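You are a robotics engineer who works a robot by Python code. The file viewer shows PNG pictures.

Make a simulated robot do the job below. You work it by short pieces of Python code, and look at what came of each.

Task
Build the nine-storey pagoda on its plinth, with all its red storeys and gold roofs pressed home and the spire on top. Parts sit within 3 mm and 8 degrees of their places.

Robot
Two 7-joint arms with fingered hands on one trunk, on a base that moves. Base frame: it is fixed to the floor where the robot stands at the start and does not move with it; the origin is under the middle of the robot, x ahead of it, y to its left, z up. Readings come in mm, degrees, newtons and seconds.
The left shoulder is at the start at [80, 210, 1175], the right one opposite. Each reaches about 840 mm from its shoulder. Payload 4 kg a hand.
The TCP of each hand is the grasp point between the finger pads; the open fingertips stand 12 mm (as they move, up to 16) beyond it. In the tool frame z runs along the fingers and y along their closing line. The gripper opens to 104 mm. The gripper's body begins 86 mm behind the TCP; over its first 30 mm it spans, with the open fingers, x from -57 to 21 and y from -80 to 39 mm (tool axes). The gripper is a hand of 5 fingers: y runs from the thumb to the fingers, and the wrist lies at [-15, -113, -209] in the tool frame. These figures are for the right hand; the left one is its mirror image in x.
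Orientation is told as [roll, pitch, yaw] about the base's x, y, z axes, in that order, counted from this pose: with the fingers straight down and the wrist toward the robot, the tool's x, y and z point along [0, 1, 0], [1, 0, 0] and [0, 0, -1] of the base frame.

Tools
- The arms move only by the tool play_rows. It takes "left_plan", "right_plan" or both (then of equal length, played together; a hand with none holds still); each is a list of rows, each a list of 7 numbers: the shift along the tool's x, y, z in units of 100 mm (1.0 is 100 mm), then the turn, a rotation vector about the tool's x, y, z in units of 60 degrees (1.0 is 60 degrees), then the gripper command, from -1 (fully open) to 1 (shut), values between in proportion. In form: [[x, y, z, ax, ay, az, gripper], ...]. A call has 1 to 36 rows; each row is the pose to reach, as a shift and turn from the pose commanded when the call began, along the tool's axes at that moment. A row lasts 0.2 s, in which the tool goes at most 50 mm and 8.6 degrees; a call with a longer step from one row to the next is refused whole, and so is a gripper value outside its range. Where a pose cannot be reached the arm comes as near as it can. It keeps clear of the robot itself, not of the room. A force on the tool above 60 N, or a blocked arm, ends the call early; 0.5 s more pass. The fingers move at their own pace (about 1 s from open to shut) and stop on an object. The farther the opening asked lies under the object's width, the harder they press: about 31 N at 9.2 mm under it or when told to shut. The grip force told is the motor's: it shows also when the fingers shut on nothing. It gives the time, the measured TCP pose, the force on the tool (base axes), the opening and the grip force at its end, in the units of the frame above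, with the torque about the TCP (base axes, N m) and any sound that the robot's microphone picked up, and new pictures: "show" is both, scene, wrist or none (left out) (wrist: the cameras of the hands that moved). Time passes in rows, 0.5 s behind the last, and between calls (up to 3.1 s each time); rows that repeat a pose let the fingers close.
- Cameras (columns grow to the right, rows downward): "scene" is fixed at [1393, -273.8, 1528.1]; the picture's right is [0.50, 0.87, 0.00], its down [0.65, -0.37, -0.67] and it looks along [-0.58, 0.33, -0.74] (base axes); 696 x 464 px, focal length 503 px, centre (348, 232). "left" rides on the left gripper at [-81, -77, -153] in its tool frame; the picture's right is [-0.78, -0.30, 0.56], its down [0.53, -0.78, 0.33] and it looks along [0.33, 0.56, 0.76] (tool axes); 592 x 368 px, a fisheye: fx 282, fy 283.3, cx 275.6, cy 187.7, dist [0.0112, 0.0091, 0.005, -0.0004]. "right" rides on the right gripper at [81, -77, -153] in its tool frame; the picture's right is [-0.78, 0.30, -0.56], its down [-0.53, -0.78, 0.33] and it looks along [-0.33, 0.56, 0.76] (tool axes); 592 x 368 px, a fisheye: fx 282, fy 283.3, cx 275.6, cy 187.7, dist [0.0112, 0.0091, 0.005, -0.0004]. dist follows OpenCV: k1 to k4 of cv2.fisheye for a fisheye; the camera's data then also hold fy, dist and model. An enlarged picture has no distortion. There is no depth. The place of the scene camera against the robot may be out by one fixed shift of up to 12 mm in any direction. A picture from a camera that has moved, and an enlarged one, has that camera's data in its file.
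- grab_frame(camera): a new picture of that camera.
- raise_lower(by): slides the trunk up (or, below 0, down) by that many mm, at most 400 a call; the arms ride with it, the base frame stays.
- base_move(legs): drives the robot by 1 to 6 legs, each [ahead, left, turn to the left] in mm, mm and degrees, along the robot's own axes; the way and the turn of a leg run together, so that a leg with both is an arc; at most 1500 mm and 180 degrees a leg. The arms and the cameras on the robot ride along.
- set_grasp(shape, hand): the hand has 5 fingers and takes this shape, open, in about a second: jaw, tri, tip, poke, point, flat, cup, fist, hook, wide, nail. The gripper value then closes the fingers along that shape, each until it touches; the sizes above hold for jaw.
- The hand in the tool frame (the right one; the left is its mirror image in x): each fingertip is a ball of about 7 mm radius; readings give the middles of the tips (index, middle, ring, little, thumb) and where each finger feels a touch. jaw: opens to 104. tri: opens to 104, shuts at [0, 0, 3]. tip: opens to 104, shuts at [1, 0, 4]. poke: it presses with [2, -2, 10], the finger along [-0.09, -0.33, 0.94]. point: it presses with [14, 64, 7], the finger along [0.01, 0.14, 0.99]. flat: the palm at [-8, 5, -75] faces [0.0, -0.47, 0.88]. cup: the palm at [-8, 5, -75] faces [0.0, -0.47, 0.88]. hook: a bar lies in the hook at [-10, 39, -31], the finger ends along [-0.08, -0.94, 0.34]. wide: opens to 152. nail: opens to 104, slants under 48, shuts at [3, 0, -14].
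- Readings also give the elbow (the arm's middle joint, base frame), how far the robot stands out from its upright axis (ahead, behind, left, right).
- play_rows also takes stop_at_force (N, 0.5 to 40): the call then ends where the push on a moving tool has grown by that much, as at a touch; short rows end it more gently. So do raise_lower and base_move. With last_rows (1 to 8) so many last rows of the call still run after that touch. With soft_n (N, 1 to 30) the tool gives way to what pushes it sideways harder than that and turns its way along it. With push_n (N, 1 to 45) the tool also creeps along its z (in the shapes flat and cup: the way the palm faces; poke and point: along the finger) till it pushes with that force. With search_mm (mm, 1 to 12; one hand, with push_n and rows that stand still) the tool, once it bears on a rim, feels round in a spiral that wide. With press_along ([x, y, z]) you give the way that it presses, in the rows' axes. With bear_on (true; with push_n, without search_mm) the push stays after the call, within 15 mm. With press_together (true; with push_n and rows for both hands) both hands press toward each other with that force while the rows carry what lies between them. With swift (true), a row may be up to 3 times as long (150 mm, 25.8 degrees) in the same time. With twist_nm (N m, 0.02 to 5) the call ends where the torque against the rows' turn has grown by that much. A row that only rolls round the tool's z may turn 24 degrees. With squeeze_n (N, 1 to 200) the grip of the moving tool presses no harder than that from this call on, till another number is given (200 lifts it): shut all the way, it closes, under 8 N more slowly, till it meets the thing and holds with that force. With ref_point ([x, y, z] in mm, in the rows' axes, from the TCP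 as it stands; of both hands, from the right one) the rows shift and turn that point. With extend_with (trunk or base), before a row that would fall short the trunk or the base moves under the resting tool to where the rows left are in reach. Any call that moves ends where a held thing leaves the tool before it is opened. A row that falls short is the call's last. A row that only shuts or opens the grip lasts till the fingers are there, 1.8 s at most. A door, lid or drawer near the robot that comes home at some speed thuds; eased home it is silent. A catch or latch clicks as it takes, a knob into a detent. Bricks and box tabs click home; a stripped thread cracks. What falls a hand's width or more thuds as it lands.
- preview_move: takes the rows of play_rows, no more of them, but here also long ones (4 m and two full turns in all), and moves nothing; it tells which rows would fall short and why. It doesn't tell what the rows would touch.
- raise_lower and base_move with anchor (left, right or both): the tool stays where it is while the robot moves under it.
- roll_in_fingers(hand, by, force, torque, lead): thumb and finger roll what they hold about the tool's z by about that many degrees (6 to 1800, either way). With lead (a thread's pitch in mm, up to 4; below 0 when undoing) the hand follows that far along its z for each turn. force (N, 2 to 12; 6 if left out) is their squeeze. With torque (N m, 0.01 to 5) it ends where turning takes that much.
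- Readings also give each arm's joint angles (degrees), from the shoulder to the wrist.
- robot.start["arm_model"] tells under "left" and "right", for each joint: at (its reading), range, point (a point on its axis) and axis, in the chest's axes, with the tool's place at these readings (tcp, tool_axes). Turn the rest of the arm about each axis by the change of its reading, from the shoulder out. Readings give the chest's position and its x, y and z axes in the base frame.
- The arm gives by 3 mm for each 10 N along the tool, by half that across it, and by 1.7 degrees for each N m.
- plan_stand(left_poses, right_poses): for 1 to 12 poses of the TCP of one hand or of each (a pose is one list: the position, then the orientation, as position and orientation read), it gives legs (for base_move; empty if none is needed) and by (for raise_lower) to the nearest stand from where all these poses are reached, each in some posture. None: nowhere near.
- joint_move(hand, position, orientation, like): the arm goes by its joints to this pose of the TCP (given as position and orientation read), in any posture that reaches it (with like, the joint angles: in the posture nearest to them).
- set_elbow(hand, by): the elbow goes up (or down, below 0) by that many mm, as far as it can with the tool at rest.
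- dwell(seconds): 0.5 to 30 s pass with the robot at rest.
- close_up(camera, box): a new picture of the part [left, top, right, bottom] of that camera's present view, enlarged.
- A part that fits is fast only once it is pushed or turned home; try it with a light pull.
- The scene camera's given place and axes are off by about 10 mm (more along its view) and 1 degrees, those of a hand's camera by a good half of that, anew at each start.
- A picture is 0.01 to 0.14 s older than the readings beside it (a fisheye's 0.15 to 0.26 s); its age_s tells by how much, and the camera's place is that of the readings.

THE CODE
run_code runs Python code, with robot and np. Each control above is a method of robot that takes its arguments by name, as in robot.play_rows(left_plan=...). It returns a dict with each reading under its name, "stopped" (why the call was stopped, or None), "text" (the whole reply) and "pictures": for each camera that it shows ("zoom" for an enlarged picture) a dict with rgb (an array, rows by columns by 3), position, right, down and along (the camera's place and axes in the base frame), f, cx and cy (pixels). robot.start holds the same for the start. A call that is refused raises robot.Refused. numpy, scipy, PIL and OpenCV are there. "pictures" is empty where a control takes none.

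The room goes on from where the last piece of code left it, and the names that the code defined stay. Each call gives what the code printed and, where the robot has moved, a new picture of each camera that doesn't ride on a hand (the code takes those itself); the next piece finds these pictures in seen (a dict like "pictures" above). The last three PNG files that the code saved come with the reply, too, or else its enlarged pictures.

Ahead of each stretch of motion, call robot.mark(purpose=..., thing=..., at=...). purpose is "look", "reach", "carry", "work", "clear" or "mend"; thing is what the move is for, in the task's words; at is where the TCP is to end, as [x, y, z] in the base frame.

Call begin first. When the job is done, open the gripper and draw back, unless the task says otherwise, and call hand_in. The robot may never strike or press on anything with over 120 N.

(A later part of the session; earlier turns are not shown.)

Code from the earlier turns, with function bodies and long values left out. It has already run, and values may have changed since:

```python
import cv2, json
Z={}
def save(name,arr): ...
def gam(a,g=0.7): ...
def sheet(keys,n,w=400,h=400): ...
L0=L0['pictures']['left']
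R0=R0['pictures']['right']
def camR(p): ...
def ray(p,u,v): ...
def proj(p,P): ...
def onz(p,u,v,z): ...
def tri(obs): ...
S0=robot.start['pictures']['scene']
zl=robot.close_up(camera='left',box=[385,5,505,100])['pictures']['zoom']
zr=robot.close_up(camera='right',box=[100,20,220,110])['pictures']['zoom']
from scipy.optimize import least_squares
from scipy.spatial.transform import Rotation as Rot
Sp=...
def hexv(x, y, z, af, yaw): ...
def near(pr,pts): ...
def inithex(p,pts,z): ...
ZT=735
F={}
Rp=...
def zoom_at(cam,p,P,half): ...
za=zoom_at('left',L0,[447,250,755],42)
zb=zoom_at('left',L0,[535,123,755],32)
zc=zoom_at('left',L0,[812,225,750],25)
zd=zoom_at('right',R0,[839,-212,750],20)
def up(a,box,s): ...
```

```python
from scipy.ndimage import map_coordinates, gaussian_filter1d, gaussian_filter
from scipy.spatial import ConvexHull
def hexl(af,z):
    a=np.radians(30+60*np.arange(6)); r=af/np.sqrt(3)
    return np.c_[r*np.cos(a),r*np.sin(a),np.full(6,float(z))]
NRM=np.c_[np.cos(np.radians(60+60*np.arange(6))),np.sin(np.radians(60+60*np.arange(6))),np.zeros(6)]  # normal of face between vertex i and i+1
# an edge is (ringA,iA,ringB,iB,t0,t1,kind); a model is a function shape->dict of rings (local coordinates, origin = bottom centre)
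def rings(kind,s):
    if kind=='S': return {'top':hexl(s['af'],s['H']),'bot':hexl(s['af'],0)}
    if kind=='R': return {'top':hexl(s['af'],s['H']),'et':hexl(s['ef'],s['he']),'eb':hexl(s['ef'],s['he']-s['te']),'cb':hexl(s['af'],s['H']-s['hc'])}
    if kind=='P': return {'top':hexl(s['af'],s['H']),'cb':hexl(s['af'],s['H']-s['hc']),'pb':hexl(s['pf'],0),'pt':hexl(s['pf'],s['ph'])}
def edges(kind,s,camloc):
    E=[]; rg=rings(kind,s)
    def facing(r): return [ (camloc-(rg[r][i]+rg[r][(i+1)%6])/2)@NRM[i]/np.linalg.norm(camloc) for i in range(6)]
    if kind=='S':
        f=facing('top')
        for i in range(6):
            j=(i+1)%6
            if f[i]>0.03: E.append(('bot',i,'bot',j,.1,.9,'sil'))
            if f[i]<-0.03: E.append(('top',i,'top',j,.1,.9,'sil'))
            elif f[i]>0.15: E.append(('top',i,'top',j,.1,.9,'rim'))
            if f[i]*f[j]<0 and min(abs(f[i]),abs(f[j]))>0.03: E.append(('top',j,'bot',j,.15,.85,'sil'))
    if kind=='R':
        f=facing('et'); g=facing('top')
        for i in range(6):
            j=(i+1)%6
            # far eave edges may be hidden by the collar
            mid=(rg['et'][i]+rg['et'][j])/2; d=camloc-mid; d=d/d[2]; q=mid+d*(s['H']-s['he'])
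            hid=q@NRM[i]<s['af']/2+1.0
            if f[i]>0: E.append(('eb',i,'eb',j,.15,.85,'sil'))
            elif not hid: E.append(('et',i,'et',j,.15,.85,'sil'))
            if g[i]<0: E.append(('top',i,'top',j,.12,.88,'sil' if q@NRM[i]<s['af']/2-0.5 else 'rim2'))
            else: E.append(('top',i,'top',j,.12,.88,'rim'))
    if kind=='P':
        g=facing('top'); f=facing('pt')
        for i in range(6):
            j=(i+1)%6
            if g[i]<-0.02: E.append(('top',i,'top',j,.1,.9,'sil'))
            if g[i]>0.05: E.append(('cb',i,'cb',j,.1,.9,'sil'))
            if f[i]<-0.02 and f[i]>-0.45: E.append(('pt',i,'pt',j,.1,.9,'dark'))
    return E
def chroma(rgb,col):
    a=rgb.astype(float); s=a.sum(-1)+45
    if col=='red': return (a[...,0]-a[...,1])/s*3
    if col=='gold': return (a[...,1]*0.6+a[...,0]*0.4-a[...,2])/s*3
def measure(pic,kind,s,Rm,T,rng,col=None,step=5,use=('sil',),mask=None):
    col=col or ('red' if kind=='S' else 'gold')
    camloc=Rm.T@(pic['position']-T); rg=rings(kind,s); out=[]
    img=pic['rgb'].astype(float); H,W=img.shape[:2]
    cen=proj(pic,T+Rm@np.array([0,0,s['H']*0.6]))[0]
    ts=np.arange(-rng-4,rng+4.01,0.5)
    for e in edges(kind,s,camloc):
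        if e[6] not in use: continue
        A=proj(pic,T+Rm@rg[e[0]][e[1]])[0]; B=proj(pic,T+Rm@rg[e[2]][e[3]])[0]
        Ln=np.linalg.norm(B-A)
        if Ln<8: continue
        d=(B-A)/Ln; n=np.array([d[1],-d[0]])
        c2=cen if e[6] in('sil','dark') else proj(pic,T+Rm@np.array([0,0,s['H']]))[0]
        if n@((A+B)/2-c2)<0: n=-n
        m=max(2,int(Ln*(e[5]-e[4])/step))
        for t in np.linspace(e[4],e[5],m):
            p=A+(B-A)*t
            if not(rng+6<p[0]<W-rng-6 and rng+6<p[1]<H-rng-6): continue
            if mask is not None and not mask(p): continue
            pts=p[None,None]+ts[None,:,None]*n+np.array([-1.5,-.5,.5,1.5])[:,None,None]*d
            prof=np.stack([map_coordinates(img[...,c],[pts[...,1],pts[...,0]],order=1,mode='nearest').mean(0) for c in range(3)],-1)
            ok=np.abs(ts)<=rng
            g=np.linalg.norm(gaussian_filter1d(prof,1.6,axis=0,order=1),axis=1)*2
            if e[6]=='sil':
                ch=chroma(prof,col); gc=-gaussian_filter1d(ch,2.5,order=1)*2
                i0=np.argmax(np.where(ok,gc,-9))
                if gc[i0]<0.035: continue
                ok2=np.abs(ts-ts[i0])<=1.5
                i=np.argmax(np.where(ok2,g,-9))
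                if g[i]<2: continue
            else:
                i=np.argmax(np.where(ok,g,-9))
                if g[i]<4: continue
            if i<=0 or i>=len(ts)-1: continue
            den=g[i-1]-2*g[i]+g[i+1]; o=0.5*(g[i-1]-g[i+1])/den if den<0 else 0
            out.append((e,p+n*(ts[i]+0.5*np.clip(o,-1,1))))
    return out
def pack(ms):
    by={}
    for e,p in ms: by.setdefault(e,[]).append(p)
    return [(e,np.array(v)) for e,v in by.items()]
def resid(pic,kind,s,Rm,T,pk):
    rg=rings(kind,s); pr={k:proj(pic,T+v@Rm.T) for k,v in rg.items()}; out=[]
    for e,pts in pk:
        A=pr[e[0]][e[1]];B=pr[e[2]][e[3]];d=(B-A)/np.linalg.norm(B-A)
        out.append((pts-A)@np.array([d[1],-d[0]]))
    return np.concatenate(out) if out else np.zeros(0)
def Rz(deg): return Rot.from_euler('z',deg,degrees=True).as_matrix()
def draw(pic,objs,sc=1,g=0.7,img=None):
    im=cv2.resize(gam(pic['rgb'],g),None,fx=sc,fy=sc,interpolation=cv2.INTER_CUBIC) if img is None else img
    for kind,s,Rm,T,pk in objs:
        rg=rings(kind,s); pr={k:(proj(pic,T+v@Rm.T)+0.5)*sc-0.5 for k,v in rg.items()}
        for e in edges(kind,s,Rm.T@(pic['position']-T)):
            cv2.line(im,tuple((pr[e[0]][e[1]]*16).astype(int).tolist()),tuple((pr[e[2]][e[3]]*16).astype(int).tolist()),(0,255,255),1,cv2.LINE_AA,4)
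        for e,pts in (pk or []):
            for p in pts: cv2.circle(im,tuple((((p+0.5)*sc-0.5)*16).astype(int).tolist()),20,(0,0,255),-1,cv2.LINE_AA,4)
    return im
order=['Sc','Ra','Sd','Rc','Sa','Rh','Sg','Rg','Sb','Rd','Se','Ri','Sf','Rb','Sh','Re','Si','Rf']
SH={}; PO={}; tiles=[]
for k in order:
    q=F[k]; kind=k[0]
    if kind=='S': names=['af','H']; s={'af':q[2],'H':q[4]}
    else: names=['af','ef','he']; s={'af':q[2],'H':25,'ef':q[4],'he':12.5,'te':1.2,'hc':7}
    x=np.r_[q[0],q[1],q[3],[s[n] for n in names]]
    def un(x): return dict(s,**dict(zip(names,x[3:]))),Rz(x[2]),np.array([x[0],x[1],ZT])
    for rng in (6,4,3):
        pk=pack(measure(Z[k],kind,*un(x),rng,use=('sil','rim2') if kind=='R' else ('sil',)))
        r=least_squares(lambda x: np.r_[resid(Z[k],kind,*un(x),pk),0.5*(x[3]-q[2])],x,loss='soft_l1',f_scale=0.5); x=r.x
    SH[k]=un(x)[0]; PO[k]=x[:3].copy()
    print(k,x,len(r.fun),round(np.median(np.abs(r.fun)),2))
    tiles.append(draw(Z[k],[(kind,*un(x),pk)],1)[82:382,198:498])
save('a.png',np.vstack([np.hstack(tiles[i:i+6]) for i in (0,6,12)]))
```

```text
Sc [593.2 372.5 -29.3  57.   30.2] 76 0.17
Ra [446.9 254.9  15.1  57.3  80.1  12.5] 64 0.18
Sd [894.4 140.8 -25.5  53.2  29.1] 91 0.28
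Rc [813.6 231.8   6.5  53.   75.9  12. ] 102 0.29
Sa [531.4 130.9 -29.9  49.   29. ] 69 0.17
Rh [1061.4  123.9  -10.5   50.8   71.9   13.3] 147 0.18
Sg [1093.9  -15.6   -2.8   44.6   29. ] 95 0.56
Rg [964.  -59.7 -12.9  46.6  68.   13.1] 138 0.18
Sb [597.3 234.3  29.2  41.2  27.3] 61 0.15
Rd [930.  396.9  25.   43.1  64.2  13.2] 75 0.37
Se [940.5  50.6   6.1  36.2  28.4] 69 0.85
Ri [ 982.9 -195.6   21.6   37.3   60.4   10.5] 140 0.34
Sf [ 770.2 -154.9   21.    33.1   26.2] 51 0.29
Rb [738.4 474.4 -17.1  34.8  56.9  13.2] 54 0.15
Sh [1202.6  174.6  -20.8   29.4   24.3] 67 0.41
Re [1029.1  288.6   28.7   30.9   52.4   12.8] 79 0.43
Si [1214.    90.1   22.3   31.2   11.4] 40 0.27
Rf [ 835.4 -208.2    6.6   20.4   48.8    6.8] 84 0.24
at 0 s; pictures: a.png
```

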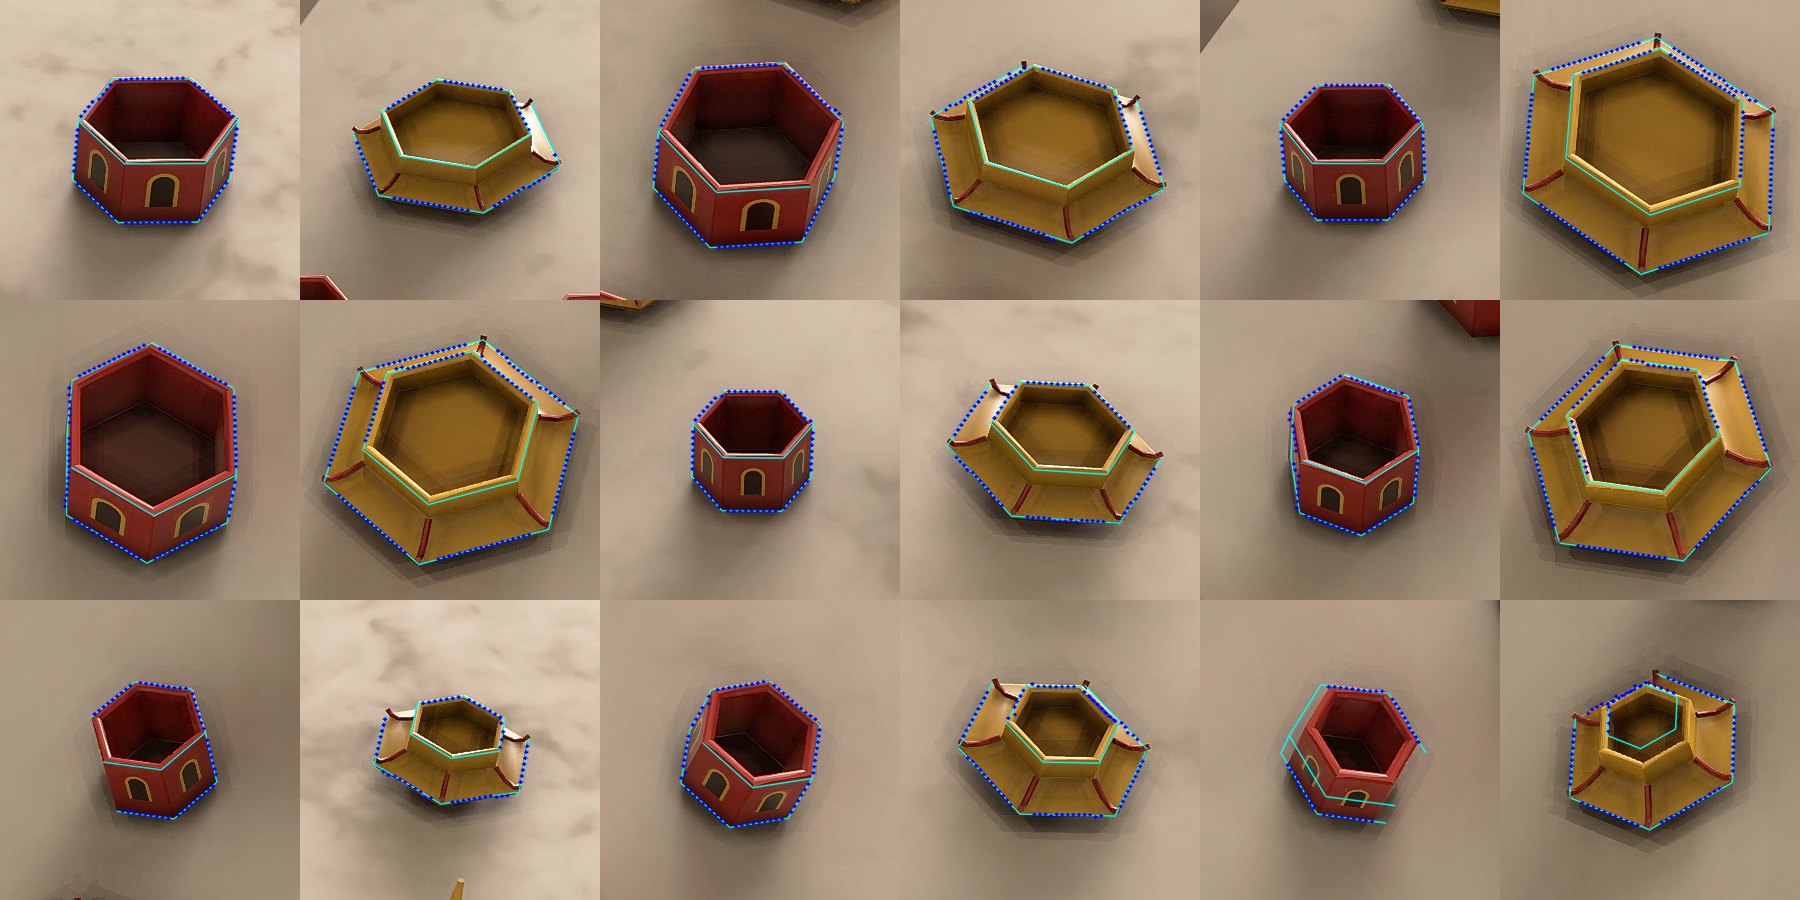

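```python
G={'saf':57.,'sH':30.5,'sdH':-0.72,'raf':58.4,'ref':80.,'rH':25.,'rhe':12.8,'te':1.2,'paf':62.5,'pH':42.,'phc':8.,'pf':125.,'ph':10.,'ZT':735.}
LV={k:i//2 for i,k in enumerate(order)}
def shape(k,G_=None):
    g=G_ or G
    if k=='plinth': return 'P',{'af':g['paf'],'H':g['pH'],'hc':g['phc'],'pf':g['pf'],'ph':g['ph']}
    n=LV[k]
    if k[0]=='S': return 'S',{'af':g['saf']-4*n,'H':g['sH']+g['sdH']*n}
    return 'R',{'af':g['raf']-4*n,'H':g['rH'],'ef':g['ref']-4*n,'he':g['rhe'],'te':g['te'],'hc':7}
CAL={'scene':np.zeros(6),'left':np.zeros(6),'right':np.zeros(6)}
def cor(pic,cam,c=None):
    c=CAL[cam] if c is None else c
    R=camR(pic); U,_,Vt=np.linalg.svd(R); R=U@Vt
    R2=Rot.from_rotvec(np.radians(c[3:])).as_matrix()@R
    q=dict(pic); q['position']=pic['position']+R.T@c[:3]; q['right'],q['down'],q['along']=R2
    q['cx']=pic['cx']-0.5; q['cy']=pic['cy']-0.5
    return q
def coarse(pic,kind,s,Rm,T,R=60):
    rg=rings(kind,s); P=np.vstack([v for k,v in rg.items() if k not in('pb','pt')])
    pr=proj(pic,T+P@Rm.T); hull=pr[ConvexHull(pr).vertices]
    H,W=pic['rgb'].shape[:2]
    m=np.zeros((H,W),np.uint8); cv2.fillConvexPoly(m,hull.round().astype(np.int32),1)
    er=cv2.erode(m,np.ones((15,15),np.uint8)); di=cv2.dilate(m,np.ones((15,15),np.uint8))
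    t=(m-er).astype(np.float32)-(di-m).astype(np.float32)
    ch=np.clip(chroma(pic['rgb'],'red' if kind=='S' else 'gold'),0.3,0.8).astype(np.float32)
    pad=cv2.copyMakeBorder(ch,R,R,R,R,cv2.BORDER_REPLICATE)
    sc=cv2.matchTemplate(pad,t,cv2.TM_CCORR); j,i=np.unravel_index(np.argmax(sc),sc.shape)
    return np.array([i-R,j-R],float)
def locate(pic,k,x0,z,R=60,use=('sil',),mask=None,rngs=(7,4,3)):
    kind,s=shape(k); x=np.array(x0,float)
    if R:
        T=np.array([x[0],x[1],z]); d=coarse(pic,kind,s,Rz(x[2]),T,R)
        c=T+[0,0,s['H']*.6]; uv=proj(pic,c)[0]+d; x[:2]=onz(pic,uv[0],uv[1],c[2])[:2]
    for rng in rngs:
        pk=pack(measure(pic,kind,s,Rz(x[2]),np.array([x[0],x[1],z]),rng,use=use,mask=mask))
        r=least_squares(lambda x: resid(pic,kind,s,Rz(x[2]),np.array([x[0],x[1],z]),pk),x,loss='soft_l1',f_scale=0.7); x=r.x
    return x,pk,(len(r.fun),round(float(np.median(np.abs(r.fun))),2))
for k in order: PO[k]=np.array([F[k][0],F[k][1],F[k][3]])
# plinth shape from hand-picked corners
top=[(247,143),(331,98),(425,123),(436,196),(352,242),(256,215)]
def f(q):
    p=Z['plinth']
    return np.r_[near(proj(p,hexv(q[0],q[1],735+q[3],q[4],q[2])),top),near(proj(p,hexv(q[0],q[1],735+q[3]-q[5],q[4],q[2])),[(257,234),(352,262),(434,214)]),
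      near(proj(p,hexv(q[0],q[1],735,q[6],q[2])),[(168,348),(369,408),(546,306)]),near(proj(p,hexv(q[0],q[1],735+q[7],q[6],q[2])),[(153,167),(165,324),(369,383),(546,280),(517,126)])]
r=least_squares(f,[696,12,9,40,62,8,125,10]); print(r.x,np.abs(r.fun).max())
q=r.x; PO['plinth']=q[:3].copy(); G.update(pH=q[3],paf=q[4],phc=q[5],pf=q[6],ph=q[7])
OBS=[]  # (cam, frame id, raw pic, part, edge points)
tiles=[]
def tile(pic,objs,half=None,size=300):
    kind,s,Rm,T,pk=objs[0]; c=proj(pic,T+Rm@np.array([0,0,s['H']/2]))[0]
    half=half or pic['f']*max(s.get('ef',0),s['af'])*0.85/np.linalg.norm(T-pic['position'])
    im=draw(pic,objs,2); M=np.array([[size/(4*half),0,size/2-c[0]*size/(2*half)],[0,size/(4*half),size/2-c[1]*size/(2*half)]])
    return cv2.warpAffine(im,M,(size,size),flags=cv2.INTER_AREA)
def grid(tiles,n):
    tiles=list(tiles)
    while len(tiles)%n: tiles.append(np.zeros_like(tiles[0]))
    return np.vstack([np.hstack(tiles[i:i+n]) for i in range(0,len(tiles),n)])
for k in order+['plinth']:
    p=cor(Z[k],'scene'); x,pk,st=locate(p,k,PO[k],735,R=0,rngs=(5,3,3)); PO[k]=x; OBS.append(('scene',0,Z[k],k,pk)); print(k,x,st)
for cam,base,ks in (('left',L0,['Ra','Sa','Sb','plinth','Rc','Sd','Re','Rd']),('right',R0,['Sa','Sb','plinth','Sf','Rf','Ri','Rg'])):
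    for k in ks:
        kind,s=shape(k); c=np.array([PO[k][0],PO[k][1],735+s['H']*.6])
        half=max(22,282*(max(s.get('ef',0),s['af'])*.7+12)/np.linalg.norm(c-base['position']))
        z=zoom_at(cam,base,c,half); p=cor(z,cam)
        x,pk,st=locate(p,k,PO[k],735,R=110); print(cam,k,x-PO[k],st)
        OBS.append((cam,0,z,k,pk)); tiles.append(tile(p,[(kind,s,Rz(x[2]),np.array([x[0],x[1],735]),pk)]))
save('a.png',grid(tiles,5))
```

```text
[696.5  12.    9.   40.4  62.5   9.4 133.4  13.2] 2.5118948457305237
Sc [593.7 372.3 -29.4] (75, 0.23)
Ra [447.9 254.6  14.8] (56, 0.27)
Sd [894.9 140.6 -25.6] (91, 0.43)
Rc [814.5 231.3   6.3] (83, 0.29)
Sa [531.8 130.9 -29.9] (68, 0.23)
Rh [1061.4  124.1  -10.6] (106, 0.22)
Sg [1093.9  -15.5   -3. ] (97, 0.65)
Rg [964.2 -59.6 -13. ] (100, 0.21)
Sb [597.9 234.1  28.8] (60, 0.38)
Rd [930.1 397.1  24.9] (58, 0.5)
Se [940.2  50.6   7. ] (68, 0.63)
Ri [ 984.3 -195.9   21.7] (97, 0.34)
Sf [ 770.5 -154.8   21. ] (50, 0.34)
Rb [738.8 474.4 -16.8] (48, 0.25)
Sh [1203.   174.2  -20. ] (66, 0.6)
Re [1029.4  288.4   29. ] (55, 0.69)
Si [1215.5   86.7   22. ] (46, 0.44)
Rf [ 840.  -208.7    6.6] (67, 0.74)
plinth [696.7  11.4   9.7] (71, 0.47)
left Ra [-2.8 -8.2 -0.5] (149, 1.76)
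left Sa [  0.8 -10.6  -0.7] (167, 0.42)
left Sb [  2.3 -11.9  -0.3] (160, 0.48)
left plinth [ -3.  -10.4  -1.7] (142, 1.34)
left Rc [ -8.3 -11.2  -1.2] (113, 0.61)
left Sd [  0.1 -14.5  -0.8] (150, 0.52)
left Re [ -8.2 -12.9  -2.8] (61, 1.55)
left Rd [ -5.  -13.5  -0. ] (69, 0.49)
right Sa [  4.7 -13.4   0.2] (109, 0.16)
right Sb [  4.5 -13.4   0. ] (38, 0.17)
right plinth [  2.1 -11.7  -0.8] (142, 1.27)
right Sf [-0.1 -9.3 -1.2] (68, 1.16)
right Rf [-12.3  -6.5  -0.3] (63, 0.68)
right Ri [-15.1  -5.7   0.2] (70, 0.69)
right Rg [-13.2  -8.2  -0.4] (94, 1.18)
at 0 s; pictures: a.png
```

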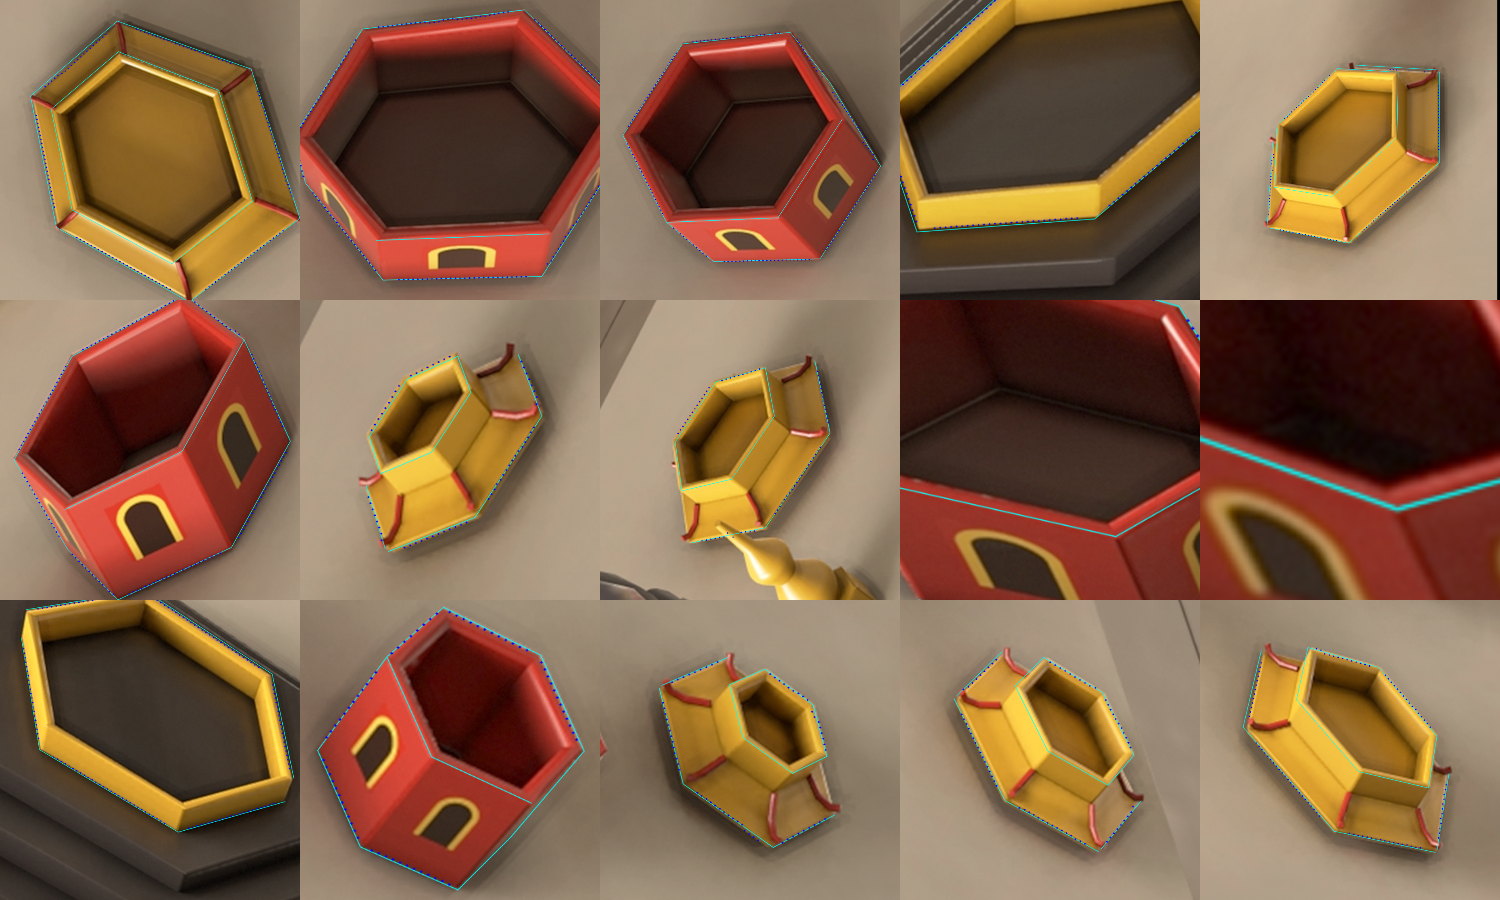

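```python
import time
def tile(pic,objs,size=300,m=1.25):
    kind,s,Rm,T,pk=objs[0]; rg=rings(kind,s)
    pr=proj(pic,T+np.vstack([v for k,v in rg.items() if k not in('pb','pt')])@Rm.T); c=(pr.max(0)+pr.min(0))/2; half=(pr.max(0)-pr.min(0)).max()/2*m
    sc=size/(2*half); M=np.array([[sc,0,size/2-c[0]*sc],[0,sc,size/2-c[1]*sc]])
    im=cv2.warpAffine(gam(pic['rgb']),M,(size,size),flags=cv2.INTER_CUBIC)
    tf=lambda p: tuple(((p*sc+M[:,2])*16).astype(int).tolist())
    for kind,s,Rm,T,pk in objs:
        pr={k:proj(pic,T+v@Rm.T) for k,v in rings(kind,s).items()}
        for e in edges(kind,s,Rm.T@(pic['position']-T)): cv2.line(im,tf(pr[e[0]][e[1]]),tf(pr[e[2]][e[3]]),(0,255,255),1,cv2.LINE_AA,4)
        for e,pts in (pk or []):
            for p in pts: cv2.circle(im,tf(p),18,(0,0,255),-1,cv2.LINE_AA,4)
    return im
FR={}  # per-frame pose corrections of the hand cameras
from scipy.sparse import lil_matrix
def bundle(obs,gfree=('saf','sH','sdH','raf','ref','rH','rhe','te','paf','pH','phc','pf','ph','ZT'),fsig=(0.3,0.06),verbose=True):
    ks=sorted({o[3] for o in obs}); frs=sorted({(o[0],o[1]) for o in obs if o[0]!='scene'}); cams=['scene','left','right']
    x0=np.r_[[G[n] for n in gfree],np.concatenate([CAL[c] for c in cams]),np.concatenate([PO[k] for k in ks]),np.concatenate([FR.get(f,np.zeros(6)) for f in frs])]
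    ng=len(gfree); o1=ng+18; o2=o1+3*len(ks)
    def un(x):
        g=dict(G,**dict(zip(gfree,x[:ng]))); cal={c:x[ng+6*i:ng+6*i+6] for i,c in enumerate(cams)}
        return g,cal,{k:x[o1+3*i:o1+3*i+3] for i,k in enumerate(ks)},{f:x[o2+6*i:o2+6*i+6] for i,f in enumerate(frs)}
    def one(o,g,cal,po,fr):
        cam,fid,pic,k,pk=o; p=cor(pic,cam,cal[cam]+fr.get((cam,fid),0)); kind,s=shape(k,g)
        r=resid(p,kind,s,Rz(po[k][2]),np.array([po[k][0],po[k][1],g['ZT']]),pk)
        return r/max(1,pic['f']/(3019 if cam=='scene' else 1700))
    def prior(x):
        g,cal,po,fr=un(x)
        return np.r_[cal['scene']/np.array([8,8,12,.7,.7,.7]),cal['left']/np.array([3.5,3.5,5,.4,.4,.4]),cal['right']/np.array([3.5,3.5,5,.4,.4,.4]),np.concatenate([fr[f]/np.repeat(fsig,3) for f in frs])]
    W=[np.ones(sum(len(p) for e,p in o[4])) for o in obs]
    def fun(x):
        u=un(x); return np.concatenate([one(o,*u)*w for o,w in zip(obs,W)]+[prior(x)])
    n=[len(w) for w in W]; npr=len(prior(x0)); Sp_=lil_matrix((sum(n)+npr,len(x0)),dtype=int); a=0
    for o,m in zip(obs,n):
        Sp_[a:a+m,:ng]=1; i=cams.index(o[0]); Sp_[a:a+m,ng+6*i:ng+6*i+6]=1; i=ks.index(o[3]); Sp_[a:a+m,o1+3*i:o1+3*i+3]=1
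        if o[0]!='scene': i=frs.index((o[0],o[1])); Sp_[a:a+m,o2+6*i:o2+6*i+6]=1
        a+=m
    for i in range(18): Sp_[a+i,ng+i]=1
    for i in range(6*len(frs)): Sp_[a+18+i,o2+i]=1
    from scipy.optimize._numdiff import approx_derivative, group_columns
    Sp_=Sp_.tocsc(); grp=group_columns(Sp_); x=x0
    for it in range(9):
        u=un(x)
        for i,o in enumerate(obs):
            r=one(o,*u); W[i]=0.45/np.sqrt(1+(r/(1.0 if it>1 else 30))**2)
        J=approx_derivative(fun,x,method='2-point',abs_step=1e-4,sparsity=(Sp_,grp)).toarray(); r=fun(x)
        A=J.T@J+1e-6*np.eye(len(x)); x=x-np.linalg.solve(A,J.T@r)
    sd=np.sqrt(np.diag(np.linalg.inv(A))); g,cal,po,fr=un(x)
    G.update(g); CAL.update({c:v.copy() for c,v in cal.items()}); PO.update({k:v.copy() for k,v in po.items()}); FR.update({k:v.copy() for k,v in fr.items()})
    if verbose:
        print({n:(round(float(G[n]),2),round(float(sd[i]),2)) for i,n in enumerate(gfree)})
        for i,c in enumerate(cams): print(c,np.round(CAL[c],2).tolist(),np.round(sd[ng+6*i:ng+6*i+6],2).tolist())
        print([(o[0][0]+str(o[1]),o[3],round(float(np.median(np.abs(one(o,g,cal,po,fr)))),2)) for o in obs])
def remeasure(obs,rng=3):
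    out=[]
    for cam,fid,pic,k,pk in obs:
        p=cor(pic,cam,CAL[cam]+FR.get((cam,fid),0)); kind,s=shape(k)
        out.append((cam,fid,pic,k,pack(measure(p,kind,s,Rz(PO[k][2]),np.array([PO[k][0],PO[k][1],G['ZT']]),rng))))
    return out
t=time.time(); bundle(OBS,gfree=('saf','sH','sdH','raf','ref','rH','rhe','te','paf','pH','phc','ZT'),verbose=False)
OBS=remeasure(OBS,4); bundle(OBS,gfree=('saf','sH','sdH','raf','ref','rH','rhe','te','paf','pH','phc','ZT')); print(time.time()-t)
for k in PO: print(k,PO[k])
```

```text
{'saf': (57.82, 0.19), 'sH': (31.19, 0.23), 'sdH': (-0.83, 0.04), 'raf': (55.29, 1.23), 'ref': (81.92, 0.29), 'rH': (21.7, 0.5), 'rhe': (6.37, 0.21), 'te': (0.08, 0.22), 'paf': (63.62, 0.29), 'pH': (40.52, 0.23), 'phc': (9.01, 0.24), 'ZT': (727.27, 3.24)}
scene [-2.97, 10.28, -17.09, 0.22, 0.18, -0.08] [4.52, 3.55, 4.74, 0.04, 0.15, 0.17]
left [-1.28, -0.03, 3.33, 0.33, -0.27, 0.72] [2.57, 2.56, 3.12, 0.14, 0.1, 0.18]
right [-0.65, 2.09, -4.86, 0.32, -0.48, 0.11] [2.62, 2.51, 3.09, 0.14, 0.11, 0.18]
[('s0', 'Sc', 0.64), ('s0', 'Ra', 0.77), ('s0', 'Sd', 0.56), ('s0', 'Rc', 0.39), ('s0', 'Sa', 0.45), ('s0', 'Rh', 0.1), ('s0', 'Sg', 0.51), ('s0', 'Rg', 0.13), ('s0', 'Sb', 0.31), ('s0', 'Rd', 0.26), ('s0', 'Se', 0.43), ('s0', 'Ri', 0.16), ('s0', 'Sf', 0.25), ('s0', 'Rb', 0.49), ('s0', 'Sh', 0.5), ('s0', 'Re', 0.15), ('s0', 'Si', 0.3), ('s0', 'Rf', 0.19), ('s0', 'plinth', 0.13), ('l0', 'Ra', 0.16), ('l0', 'Sa', 0.23), ('l0', 'Sb', 0.17), ('l0', 'plinth', 0.07), ('l0', 'Rc', 0.2), ('l0', 'Sd', 0.15), ('l0', 'Re', 0.4), ('l0', 'Rd', 0.33), ('r0', 'Sa', 0.36), ('r0', 'Sb', 0.13), ('r0', 'plinth', 0.08), ('r0', 'Sf', 0.09), ('r0', 'Rf', 0.32), ('r0', 'Ri', 0.52), ('r0', 'Rg', 0.79)]
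17.951879024505615
Sc [600.3 363.  -29.2]
Ra [445.8 247.5  14.9]
Sd [904.2 129.8 -25.5]
Rc [818.7 225.    6.2]
Sa [536.7 119.4 -29.9]
Rh [1070.2  116.5  -10.6]
Sg [1105.5  -27.8   -3. ]
Rg [970.6 -71.  -12.9]
Sb [603.8 223.9  29.3]
Rd [936.8 393.8  25.4]
Se [949.8  38.9   6.6]
Ri [ 991.1 -210.3   21.7]
Sf [ 777.3 -169.4   20. ]
Rb [742.3 471.6 -17.8]
Sh [1216.2  164.7  -20.7]
Re [1037.7  284.    28.2]
Si [1229.    76.2   22.2]
Rf [ 843.4 -223.6    6.6]
plinth [703.   -0.8   8.9]
at 0 s; pictures: none, as the robot has not moved
```

```python
G['raf']=G['paf']-4; G['rH']=20; G['te']=0.3
GF=('saf','sH','sdH','ref','rH','rhe','te','paf','pH','phc','ZT')
bundle(OBS,gfree=GF,verbose=False); G['raf']=G['paf']-4
OBS=remeasure(OBS,3); bundle(OBS,gfree=GF)
tiles=[]
for cam,fid,pic,k,pk in OBS:
    if (cam,k) in [('scene','Rh'),('scene','Rf'),('left','Ra'),('left','Rc'),('right','Rf'),('scene','Sg')]:
        p=cor(pic,cam,CAL[cam]+FR.get((cam,fid),0)); kind,s=shape(k)
        tiles.append(tile(p,[(kind,s,Rz(PO[k][2]),np.array([PO[k][0],PO[k][1],G['ZT']]),None)],size=560,m=1.12))
save('a.png',grid(tiles,3))
Sc_=cor(S0,'scene')
for uv in [(133,353),(349,60),(584,101),(545,463)]: print(onz(Sc_,*uv,G['ZT']))
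z=robot.close_up(camera='scene',box=[40,0,440,280])['pictures']['zoom']; ZB=z; save('b.png',cv2.resize(gam(z['rgb'],0.5),None,fx=2,fy=2,interpolation=cv2.INTER_CUBIC))
```

```text
{'saf': (57.95, 0.18), 'sH': (31.24, 0.23), 'sdH': (-0.84, 0.04), 'ref': (82.05, 0.28), 'rH': (20.08, 0.22), 'rhe': (6.43, 0.21), 'te': (0.19, 0.22), 'paf': (63.79, 0.29), 'pH': (40.52, 0.22), 'phc': (8.94, 0.23), 'ZT': (726.32, 3.23)}
scene [-3.09, 11.24, -19.19, 0.22, 0.15, -0.05] [4.53, 3.54, 4.72, 0.04, 0.15, 0.17]
left [-1.42, 0.27, 3.5, 0.35, -0.27, 0.72] [2.56, 2.56, 3.12, 0.14, 0.1, 0.18]
right [-0.52, 2.19, -4.95, 0.35, -0.48, 0.14] [2.62, 2.51, 3.09, 0.14, 0.11, 0.18]
[('s0', 'Sc', 0.59), ('s0', 'Ra', 0.9), ('s0', 'Sd', 0.51), ('s0', 'Rc', 0.64), ('s0', 'Sa', 0.46), ('s0', 'Rh', 0.09), ('s0', 'Sg', 0.56), ('s0', 'Rg', 0.19), ('s0', 'Sb', 0.37), ('s0', 'Rd', 0.56), ('s0', 'Se', 0.43), ('s0', 'Ri', 0.14), ('s0', 'Sf', 0.26), ('s0', 'Rb', 0.87), ('s0', 'Sh', 0.46), ('s0', 'Re', 0.15), ('s0', 'Si', 0.32), ('s0', 'Rf', 0.16), ('s0', 'plinth', 0.17), ('l0', 'Ra', 0.21), ('l0', 'Sa', 0.22), ('l0', 'Sb', 0.19), ('l0', 'plinth', 0.09), ('l0', 'Rc', 0.2), ('l0', 'Sd', 0.13), ('l0', 'Re', 0.62), ('l0', 'Rd', 0.4), ('r0', 'Sa', 0.35), ('r0', 'Sb', 0.19), ('r0', 'plinth', 0.06), ('r0', 'Sf', 0.08), ('r0', 'Rf', 0.44), ('r0', 'Ri', 0.39), ('r0', 'Rg', 0.73)]
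[ 844.6 -403.7  726.3]
[171.3 426.  726.3]
[690.8 883.9 726.3]
[1344.7   95.1  726.3]
at 0 s; pictures: a.png, b.png
```

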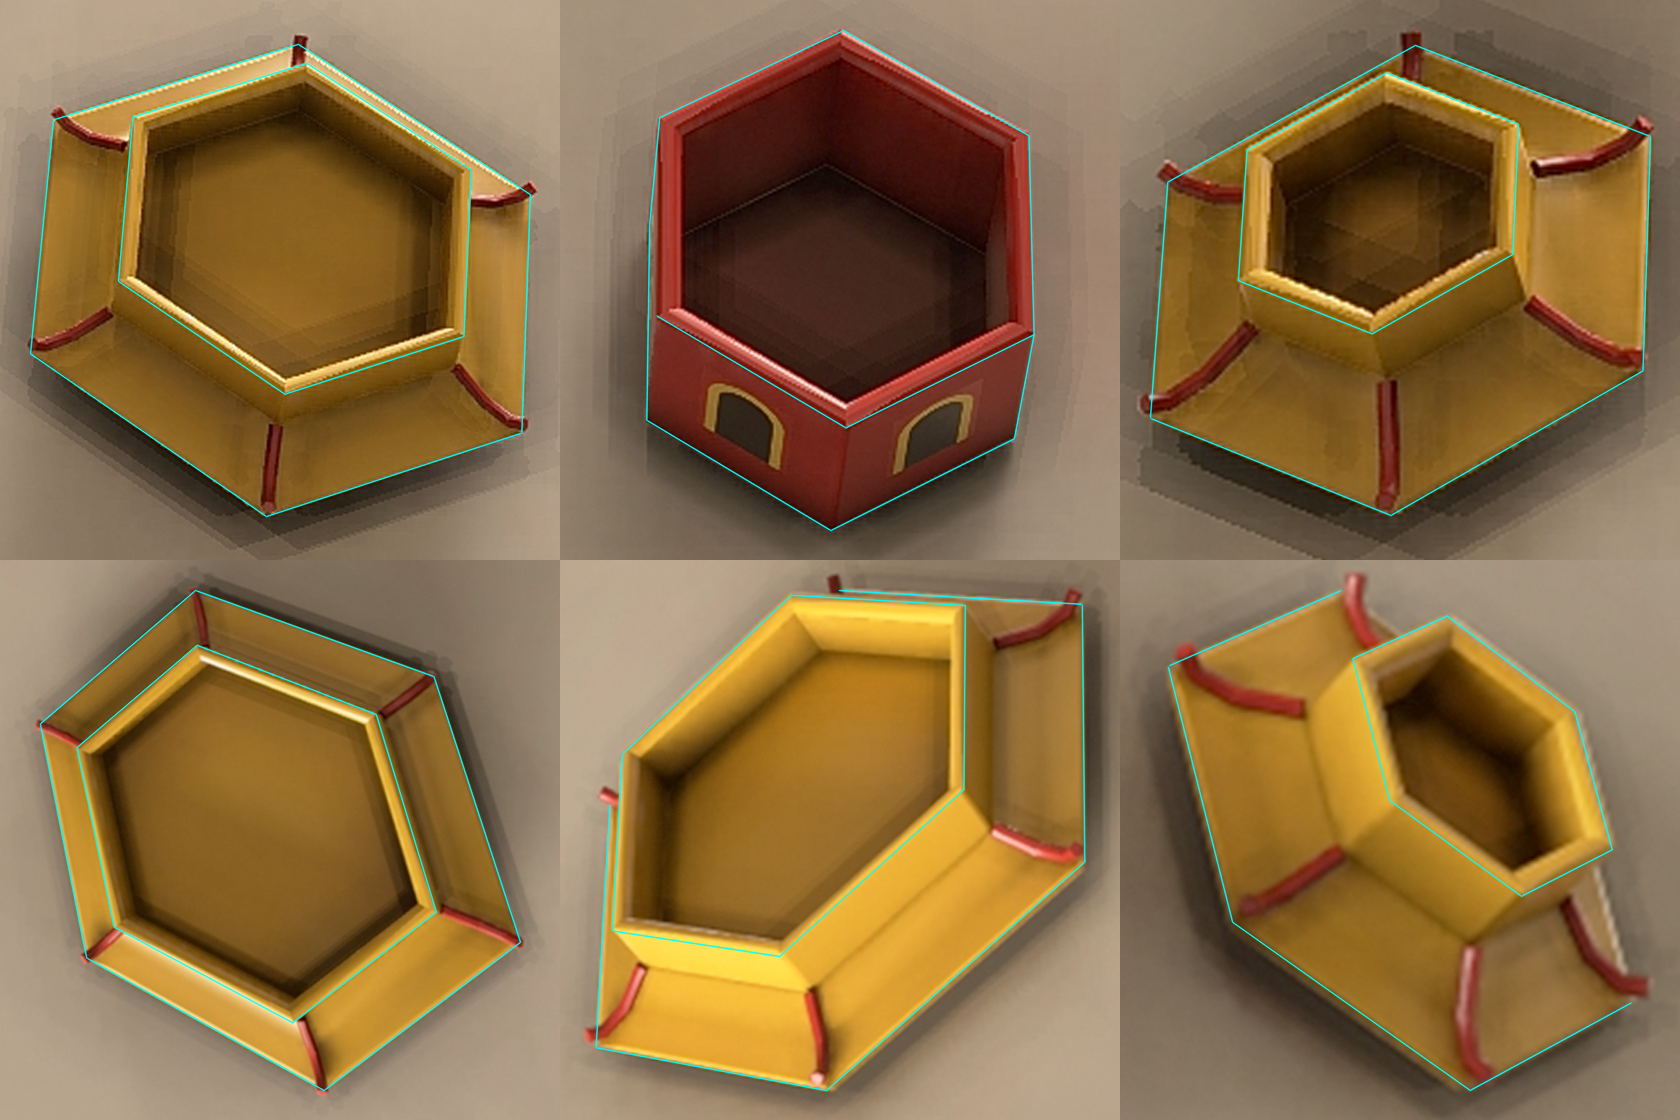

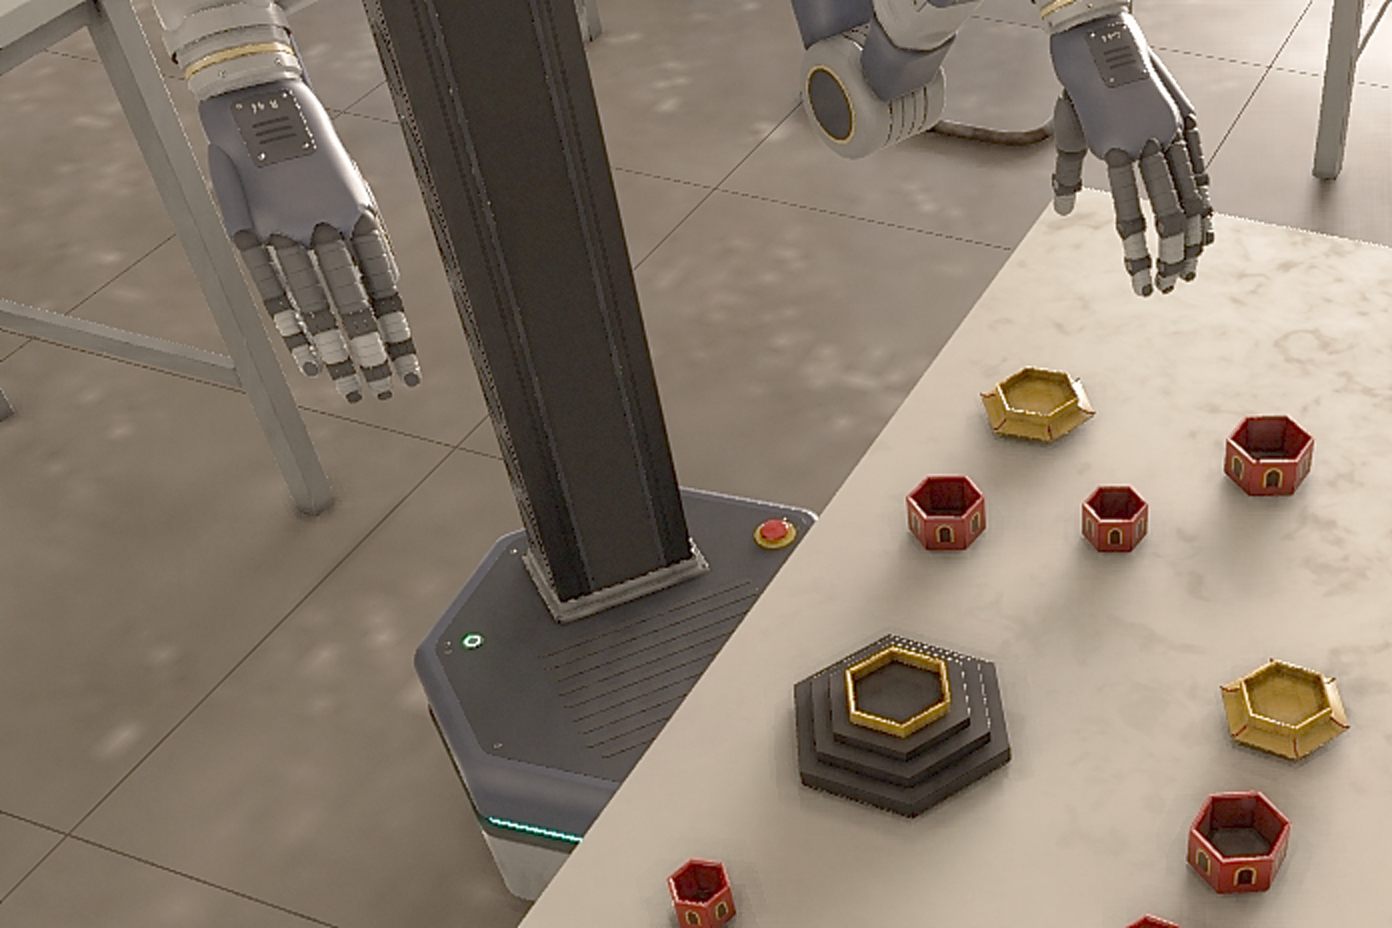

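```python
AM=robot.start['arm_model']
def fk(h,q,full=False):
    m=AM[h]; R=np.eye(3); t=np.zeros(3); pts=[]
    for i in range(7):
        a=np.array(m['axis'][i],float); a/=np.linalg.norm(a); p=np.array(m['point'][i],float)
        pts.append(R@p+t)
        Ri=Rot.from_rotvec(a*np.radians(q[i]-m['at'][i])).as_matrix()
        t=R@(p-Ri@p)+t; R=R@Ri
    P=R@np.array(m['tcp'])+t; A=R@np.array(m['tool_axes'],float).T
    return (P,A,np.array(pts)) if full else (P,A)
R0T=np.array([[0,1,0],[1,0,0],[0,0,-1.]]).T
def oriR(o): return Rot.from_euler('xyz',o,degrees=True).as_matrix()@R0T
def ik(h,P,A,q0=None,mar=3):
    rg=np.array(AM[h]['range']); q0=np.array(AM[h]['at'] if q0 is None else q0,float); q0=np.clip(q0,rg[:,0]+mar+.1,rg[:,1]-mar-.1)
    def f(q):
        p,a=fk(h,q); return np.r_[p-P,Rot.from_matrix(a@A.T).as_rotvec()*200,(q-q0)*0.01]
    r=least_squares(f,q0,bounds=(rg[:,0]+mar,rg[:,1]-mar),max_nfev=40)
    return r.x,np.linalg.norm(r.fun[:6])
print(fk('left',robot.start['left_joint angles'],True))
Zc=cor(ZB,'scene')
for nm,uv,z in [('other leg',(157,256),0),('col foot',(283,310),250),('col foot',(353,284),250),('col foot',(262,278),250),('base',(208,327),230),('base',(240,402),230),('base',(250,268),230)]: print(nm,onz(Zc,*uv,z))
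c1,c2=np.array([844.6,-403.7]),np.array([171.3,426.]); tt=(c2-c1)/np.linalg.norm(c2-c1); nn=np.array([tt[1],-tt[0]]); TH=np.degrees(np.arctan2(nn[1],nn[0])); print(TH,c1@nn,c1@tt,c2@tt)
sp=onz(cor(Z['spire'],'scene'),1040-696,262,G['ZT']+5); PO['spire']=np.array([sp[0],sp[1],0])
for k in ['plinth']+order+['spire']: print(k,round(PO[k][:2]@nn),round(PO[k][:2]@tt),round((PO[k][2]-TH+30)%60-30,1))
```

```text
(array([ 504.3,  269.5, -261.4]), array([[-0.,  1.,  0.],
       [ 1.,  0., -0.],
       [-0.,  0., -1.]]), array([[  77.1,  209.8,   70.3],
       [  77.3,  209.8,    0.3],
       [ 117.6,  219. ,  -79.6],
       [ 194.2,  236.5, -275.4],
       [ 247.8,  249.7, -194.3],
       [ 390.3,  284.4,  -52.5],
       [ 432.6,  284.5, -108.2]]))
other leg [-730.5 -282.4    0. ]
col foot [-49.7 -83.4 250. ]
col foot [-53.   85.6 250. ]
col foot [-178.7  -90.2  250. ]
base [-103.  -243.7  230. ]
base [ 148.8 -247.6  230. ]
base [-253.  -100.7  230. ]
39.05926517297571 401.4463107416393 -845.6735242349305 222.84647089852533
plinth 546 -444 29.8
Sc 695 -96 -8.3
Ra 502 -88 -24.1
Sd 785 -469 -4.6
Rc 778 -341 27.2
Sa 492 -245 -9.0
Rh 906 -584 10.3
Sg 842 -719 18.0
Rg 710 -668 8.0
Sb 610 -206 -9.8
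Rd 977 -284 -13.5
Se 763 -569 27.6
Ri 638 -789 -17.4
Sf 497 -622 -19.0
Rb 875 -101 3.6
Sh 1050 -639 0.1
Re 986 -433 -10.8
Si 1004 -716 -16.8
Rf 514 -706 27.6
spire 895 -236 20.9
at 0 s; pictures: none, as the robot has not moved
```

```python
def reach(h,x,y,dz,yaw,mar=6):
    best=None
    for q0 in (AM['left']['at'] if h=='left' else [-13,27,0,107,-8,-97,10], [0,60,0,40,0,-20,0],[0,40,50 if h=='left' else -50,100,0,-80,0],[0,40,-50 if h=='left' else 50,100,0,-80,0]):
        q,e=ik(h,np.array([x,y,dz]),oriR([0,0,yaw]),q0,mar)
        if best is None or e<best[1]: best=(q,e)
        if e<0.5: break
    return best
t=time.time()
for d in (300,350,400,450):
    for dz in (-500,-400,-300,-200,-100):
        q,e=reach('right',d,0,dz,30); print(d,dz,q.round(),round(e,1),fk('right',q,True)[2][3].round())
print(time.time()-t)
for x in (650,700,740,770,790):
    print(x,[(dz,round(reach('right',x,-210,dz,0)[1])) for dz in (-450,-400,-350,-300,-250,-200)])
```

```text
300 -500 [-27. -18. -14. 101. -13. -48.  15.] 0.0 [ -19. -265. -279.]
300 -400 [-29. -15. -15. 119. -12. -68.  13.] 0.0 [  -3. -261. -285.]
300 -300 [-30.  -1. -17. 131. -10. -94.  13.] 0.0 [  60. -227. -300.]
300 -200 [ -99.   42.   58.  135.  -41. -109.  -25.] 0.0 [  32.  -20. -228.]
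300 -100 [  14.   91.  -58.  129.   73. -109.   75.] 0.0 [ 364. -300.   -6.]
350 -500 [-25. -10. -11.  96.  -6. -50.   7.] 0.0 [  14. -244. -292.]
350 -400 [-25.  -6. -12. 113.  -5. -70.   6.] 0.0 [  32. -236. -296.]
350 -300 [-26.   7. -13. 124.  -4. -94.   7.] 0.0 [  93. -208. -300.]
350 -200 [  16.   51.  -63.  127.   33. -109.   46.] 0.0 [ 293. -289. -194.]
350 -100 [  16.   83.  -56.  122.   65. -109.   61.] 0.0 [ 358. -306.  -48.]
400 -500 [-22.  -2.  -9.  90.  -1. -51.   1.] 0.0 [  51. -224. -299.]
400 -400 [-22.   2.  -9. 105.  -1. -71.   2.] 0.0 [  71. -217. -300.]
400 -300 [-23.  14.  -9. 116.   1. -92.   3.] 0.0 [ 127. -193. -296.]
400 -200 [   7.   43.  -46.  119.   24. -109.   27.] 0.0 [ 268. -249. -229.]
400 -100 [  14.   76.  -52.  114.   57. -109.   48.] 0.0 [ 353. -297.  -83.]
450 -500 [-20.   6.  -7.  81.   3. -51.  -3.] 0.0 [  92. -208. -300.]
450 -400 [-20.  10.  -7.  97.   3. -70.  -2.] 0.0 [ 111. -201. -298.]
450 -300 [-21.  21.  -7. 106.   4. -90.  -1.] 0.0 [ 161. -181. -287.]
450 -200 [ -21.   37.   -7.  109.    6. -109.    2.] 0.0 [ 233. -154. -251.]
450 -100 [  10.   71.  -45.  105.   48. -109.   35.] 0.0 [ 349. -273. -112.]
2.2129712104797363
650 [(-450, 0), (-400, 0), (-350, 0), (-300, 0), (-250, 0), (-200, 0)]
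700 [(-450, 0), (-400, 0), (-350, 0), (-300, 0), (-250, 0), (-200, 0)]
740 [(-450, 3), (-400, 0), (-350, 0), (-300, 0), (-250, 0), (-200, 0)]
770 [(-450, 26), (-400, 11), (-350, 0), (-300, 0), (-250, 0), (-200, 0)]
790 [(-450, 41), (-400, 26), (-350, 15), (-300, 8), (-250, 4), (-200, 3)]
at 0 s; pictures: none, as the robot has not moved
```

```python
ST=dict(robot.start)
def upd(r):
    global ST
    ST.update({k:v for k,v in r.items() if k not in('pictures',)}); return r
def pose(h): return np.array(ST[h+'_position'],float),oriR(ST[h+'_orientation'])
def row(P0,A0,P,A,g): return [float(x) for x in np.r_[A0.T@(P-P0)/100,np.degrees(Rot.from_matrix(A0.T@A).as_rotvec())/60,g]]
def gw(w): return float(np.clip(1-w/52,-1,1))
for h,sg in (('right',1),('left',-1)):
  for d,dz,yaw in ((331,-385,30),(331,-280,30),(256,-400,30),(256,-330,30),(256,-400,90)):
    P0,A0=pose(h); rows=[row(P0,A0,np.array([d+3,0,1175+dz]),oriR([0,0,yaw*sg]),-1)]
    r=robot.preview_move(**{h+'_plan':rows}); print(h,d,dz,yaw,r['text'][:400])
print(r.keys())
P0,A0=pose('left')
for x,y,z,yaw in ((480,348,752,-8),(287,356,750,-24),(277,199,752,-9),(762,160,805,-13),(762,160,755,-13)):
    print((x,y,z),robot.preview_move(left_plan=[row(P0,A0,np.array([x+3,y,z]),oriR([0,0,yaw]),-1)])['text'][:400])
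print(robot.plan_stand(left_poses=[[703,0,790,0,0,9],[600,363,752,0,0,31],[937,394,745,0,0,25]],right_poses=[[703,0,790,0,0,69],[1070,116,745,0,0,49],[1105,-28,750,0,0,57]]))
```

```text
right 331 -385 30 every row is in reach
right fingertips at the last pose, as now bent (base frame): [[382.0, 35.0, 786.0], [392.0, 21.0, 785.0], [400.0, 6.0, 789.0], [406.0, -8.0, 808.0], [284.0, -28.0, 787.0]]
right 331 -280 30 every row is in reach
right fingertips at the last pose, as now bent (base frame): [[382.0, 35.0, 891.0], [391.0, 21.0, 890.0], [400.0, 6.0, 894.0], [406.0, -8.0, 913.0], [284.0, -28.0, 892.0]]
right 256 -400 30 every row is in reach
right fingertips at the last pose, as now bent (base frame): [[307.0, 35.0, 771.0], [317.0, 21.0, 770.0], [325.0, 6.0, 774.0], [331.0, -8.0, 793.0], [209.0, -28.0, 772.0]]
right 256 -330 30 every row is in reach
right fingertips at the last pose, as now bent (base frame): [[307.0, 35.0, 841.0], [317.0, 21.0, 840.0], [325.0, 6.0, 844.0], [331.0, -8.0, 863.0], [209.0, -28.0, 842.0]]
right 256 -400 90 every row is in reach
right fingertips at the last pose, as now bent (base frame): [[254.0, 59.0, 771.0], [271.0, 60.0, 770.0], [288.0, 60.0, 774.0], [303.0, 58.0, 793.0], [260.0, -58.0, 772.0]]
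left 331 -385 30 every row is in reach
left fingertips at the last pose, as now bent (base frame): [[380.0, -33.0, 788.0], [389.0, -19.0, 787.0], [399.0, -5.0, 791.0], [404.0, 10.0, 810.0], [282.0, 30.0, 789.0]]
left 331 -280 30 every row is in reach
left fingertips at the last pose, as now bent (base frame): [[380.0, -33.0, 893.0], [389.0, -19.0, 892.0], [399.0, -5.0, 896.0], [403.0, 10.0, 915.0], [281.0, 30.0, 894.0]]
left 256 -400 30 every row is in reach
left fingertips at the last pose, as now bent (base frame): [[305.0, -33.0, 773.0], [314.0, -19.0, 772.0], [324.0, -5.0, 776.0], [329.0, 10.0, 795.0], [207.0, 30.0, 774.0]]
left 256 -330 30 every row is in reach
left fingertips at the last pose, as now bent (base frame): [[305.0, -33.0, 843.0], [314.0, -19.0, 842.0], [324.0, -5.0, 846.0], [328.0, 10.0, 865.0], [207.0, 30.0, 844.0]]
left 256 -400 90 every row is in reach
left fingertips at the last pose, as now bent (base frame): [[252.0, -57.0, 773.0], [269.0, -58.0, 772.0], [286.0, -59.0, 776.0], [301.0, -56.0, 795.0], [258.0, 60.0, 774.0]]
dict_keys(['stopped', 'text', 'every row is in reach', 'left fingertips at the last pose, as now bent (base frame)', 'pictures'])
(480, 348, 752) every row is in reach
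left fingertips at the last pose, as now bent (base frame): [[538.0, 335.0, 751.0], [542.0, 351.0, 750.0], [545.0, 368.0, 754.0], [544.0, 383.0, 773.0], [423.0, 357.0, 751.0]]
(287, 356, 750) every row is in reach
left fingertips at the last pose, as now bent (base frame): [[339.0, 328.0, 748.0], [347.0, 343.0, 747.0], [355.0, 358.0, 751.0], [358.0, 373.0, 770.0], [235.0, 381.0, 749.0]]
(277, 199, 752) every row is in reach
left fingertips at the last pose, as now bent (base frame): [[335.0, 185.0, 750.0], [339.0, 201.0, 749.0], [342.0, 218.0, 753.0], [342.0, 233.0, 772.0], [221.0, 209.0, 751.0]]
(762, 160, 805) every row is in reach
left fingertips at the last pose, as now bent (base frame): [[819.0, 142.0, 804.0], [824.0, 158.0, 803.0], [829.0, 175.0, 807.0], [829.0, 190.0, 826.0], [706.0, 174.0, 805.0]]
(762, 160, 755) left hand would fall short: row 1 (row 1: joint 4 at its end (1 is at the shoulder); short by 14.0 mm and 1.0 degrees; the last pose is in reach with the trunk moved by -50.0 mm; with extend_with the robot looks for a place from which the rows are in reach)
left fingertips at the last pose, as now bent (base frame): [[819.0, 142.0, 754.0], [824.0, 158.0, 753.0], [829.0, 175.0, 757.0], [829.0, 190.
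{'stopped': None, 'text': 'legs: [[450.0, 0.0, 0.0], [0.0, 0.0, 30.0]]\nby: 0.0', 'legs': [[450.0, 0.0, 0.0], [0.0, 0.0, 30.0]], 'by': 0.0, 'pictures': {}}
at 0 s; pictures: scene
```

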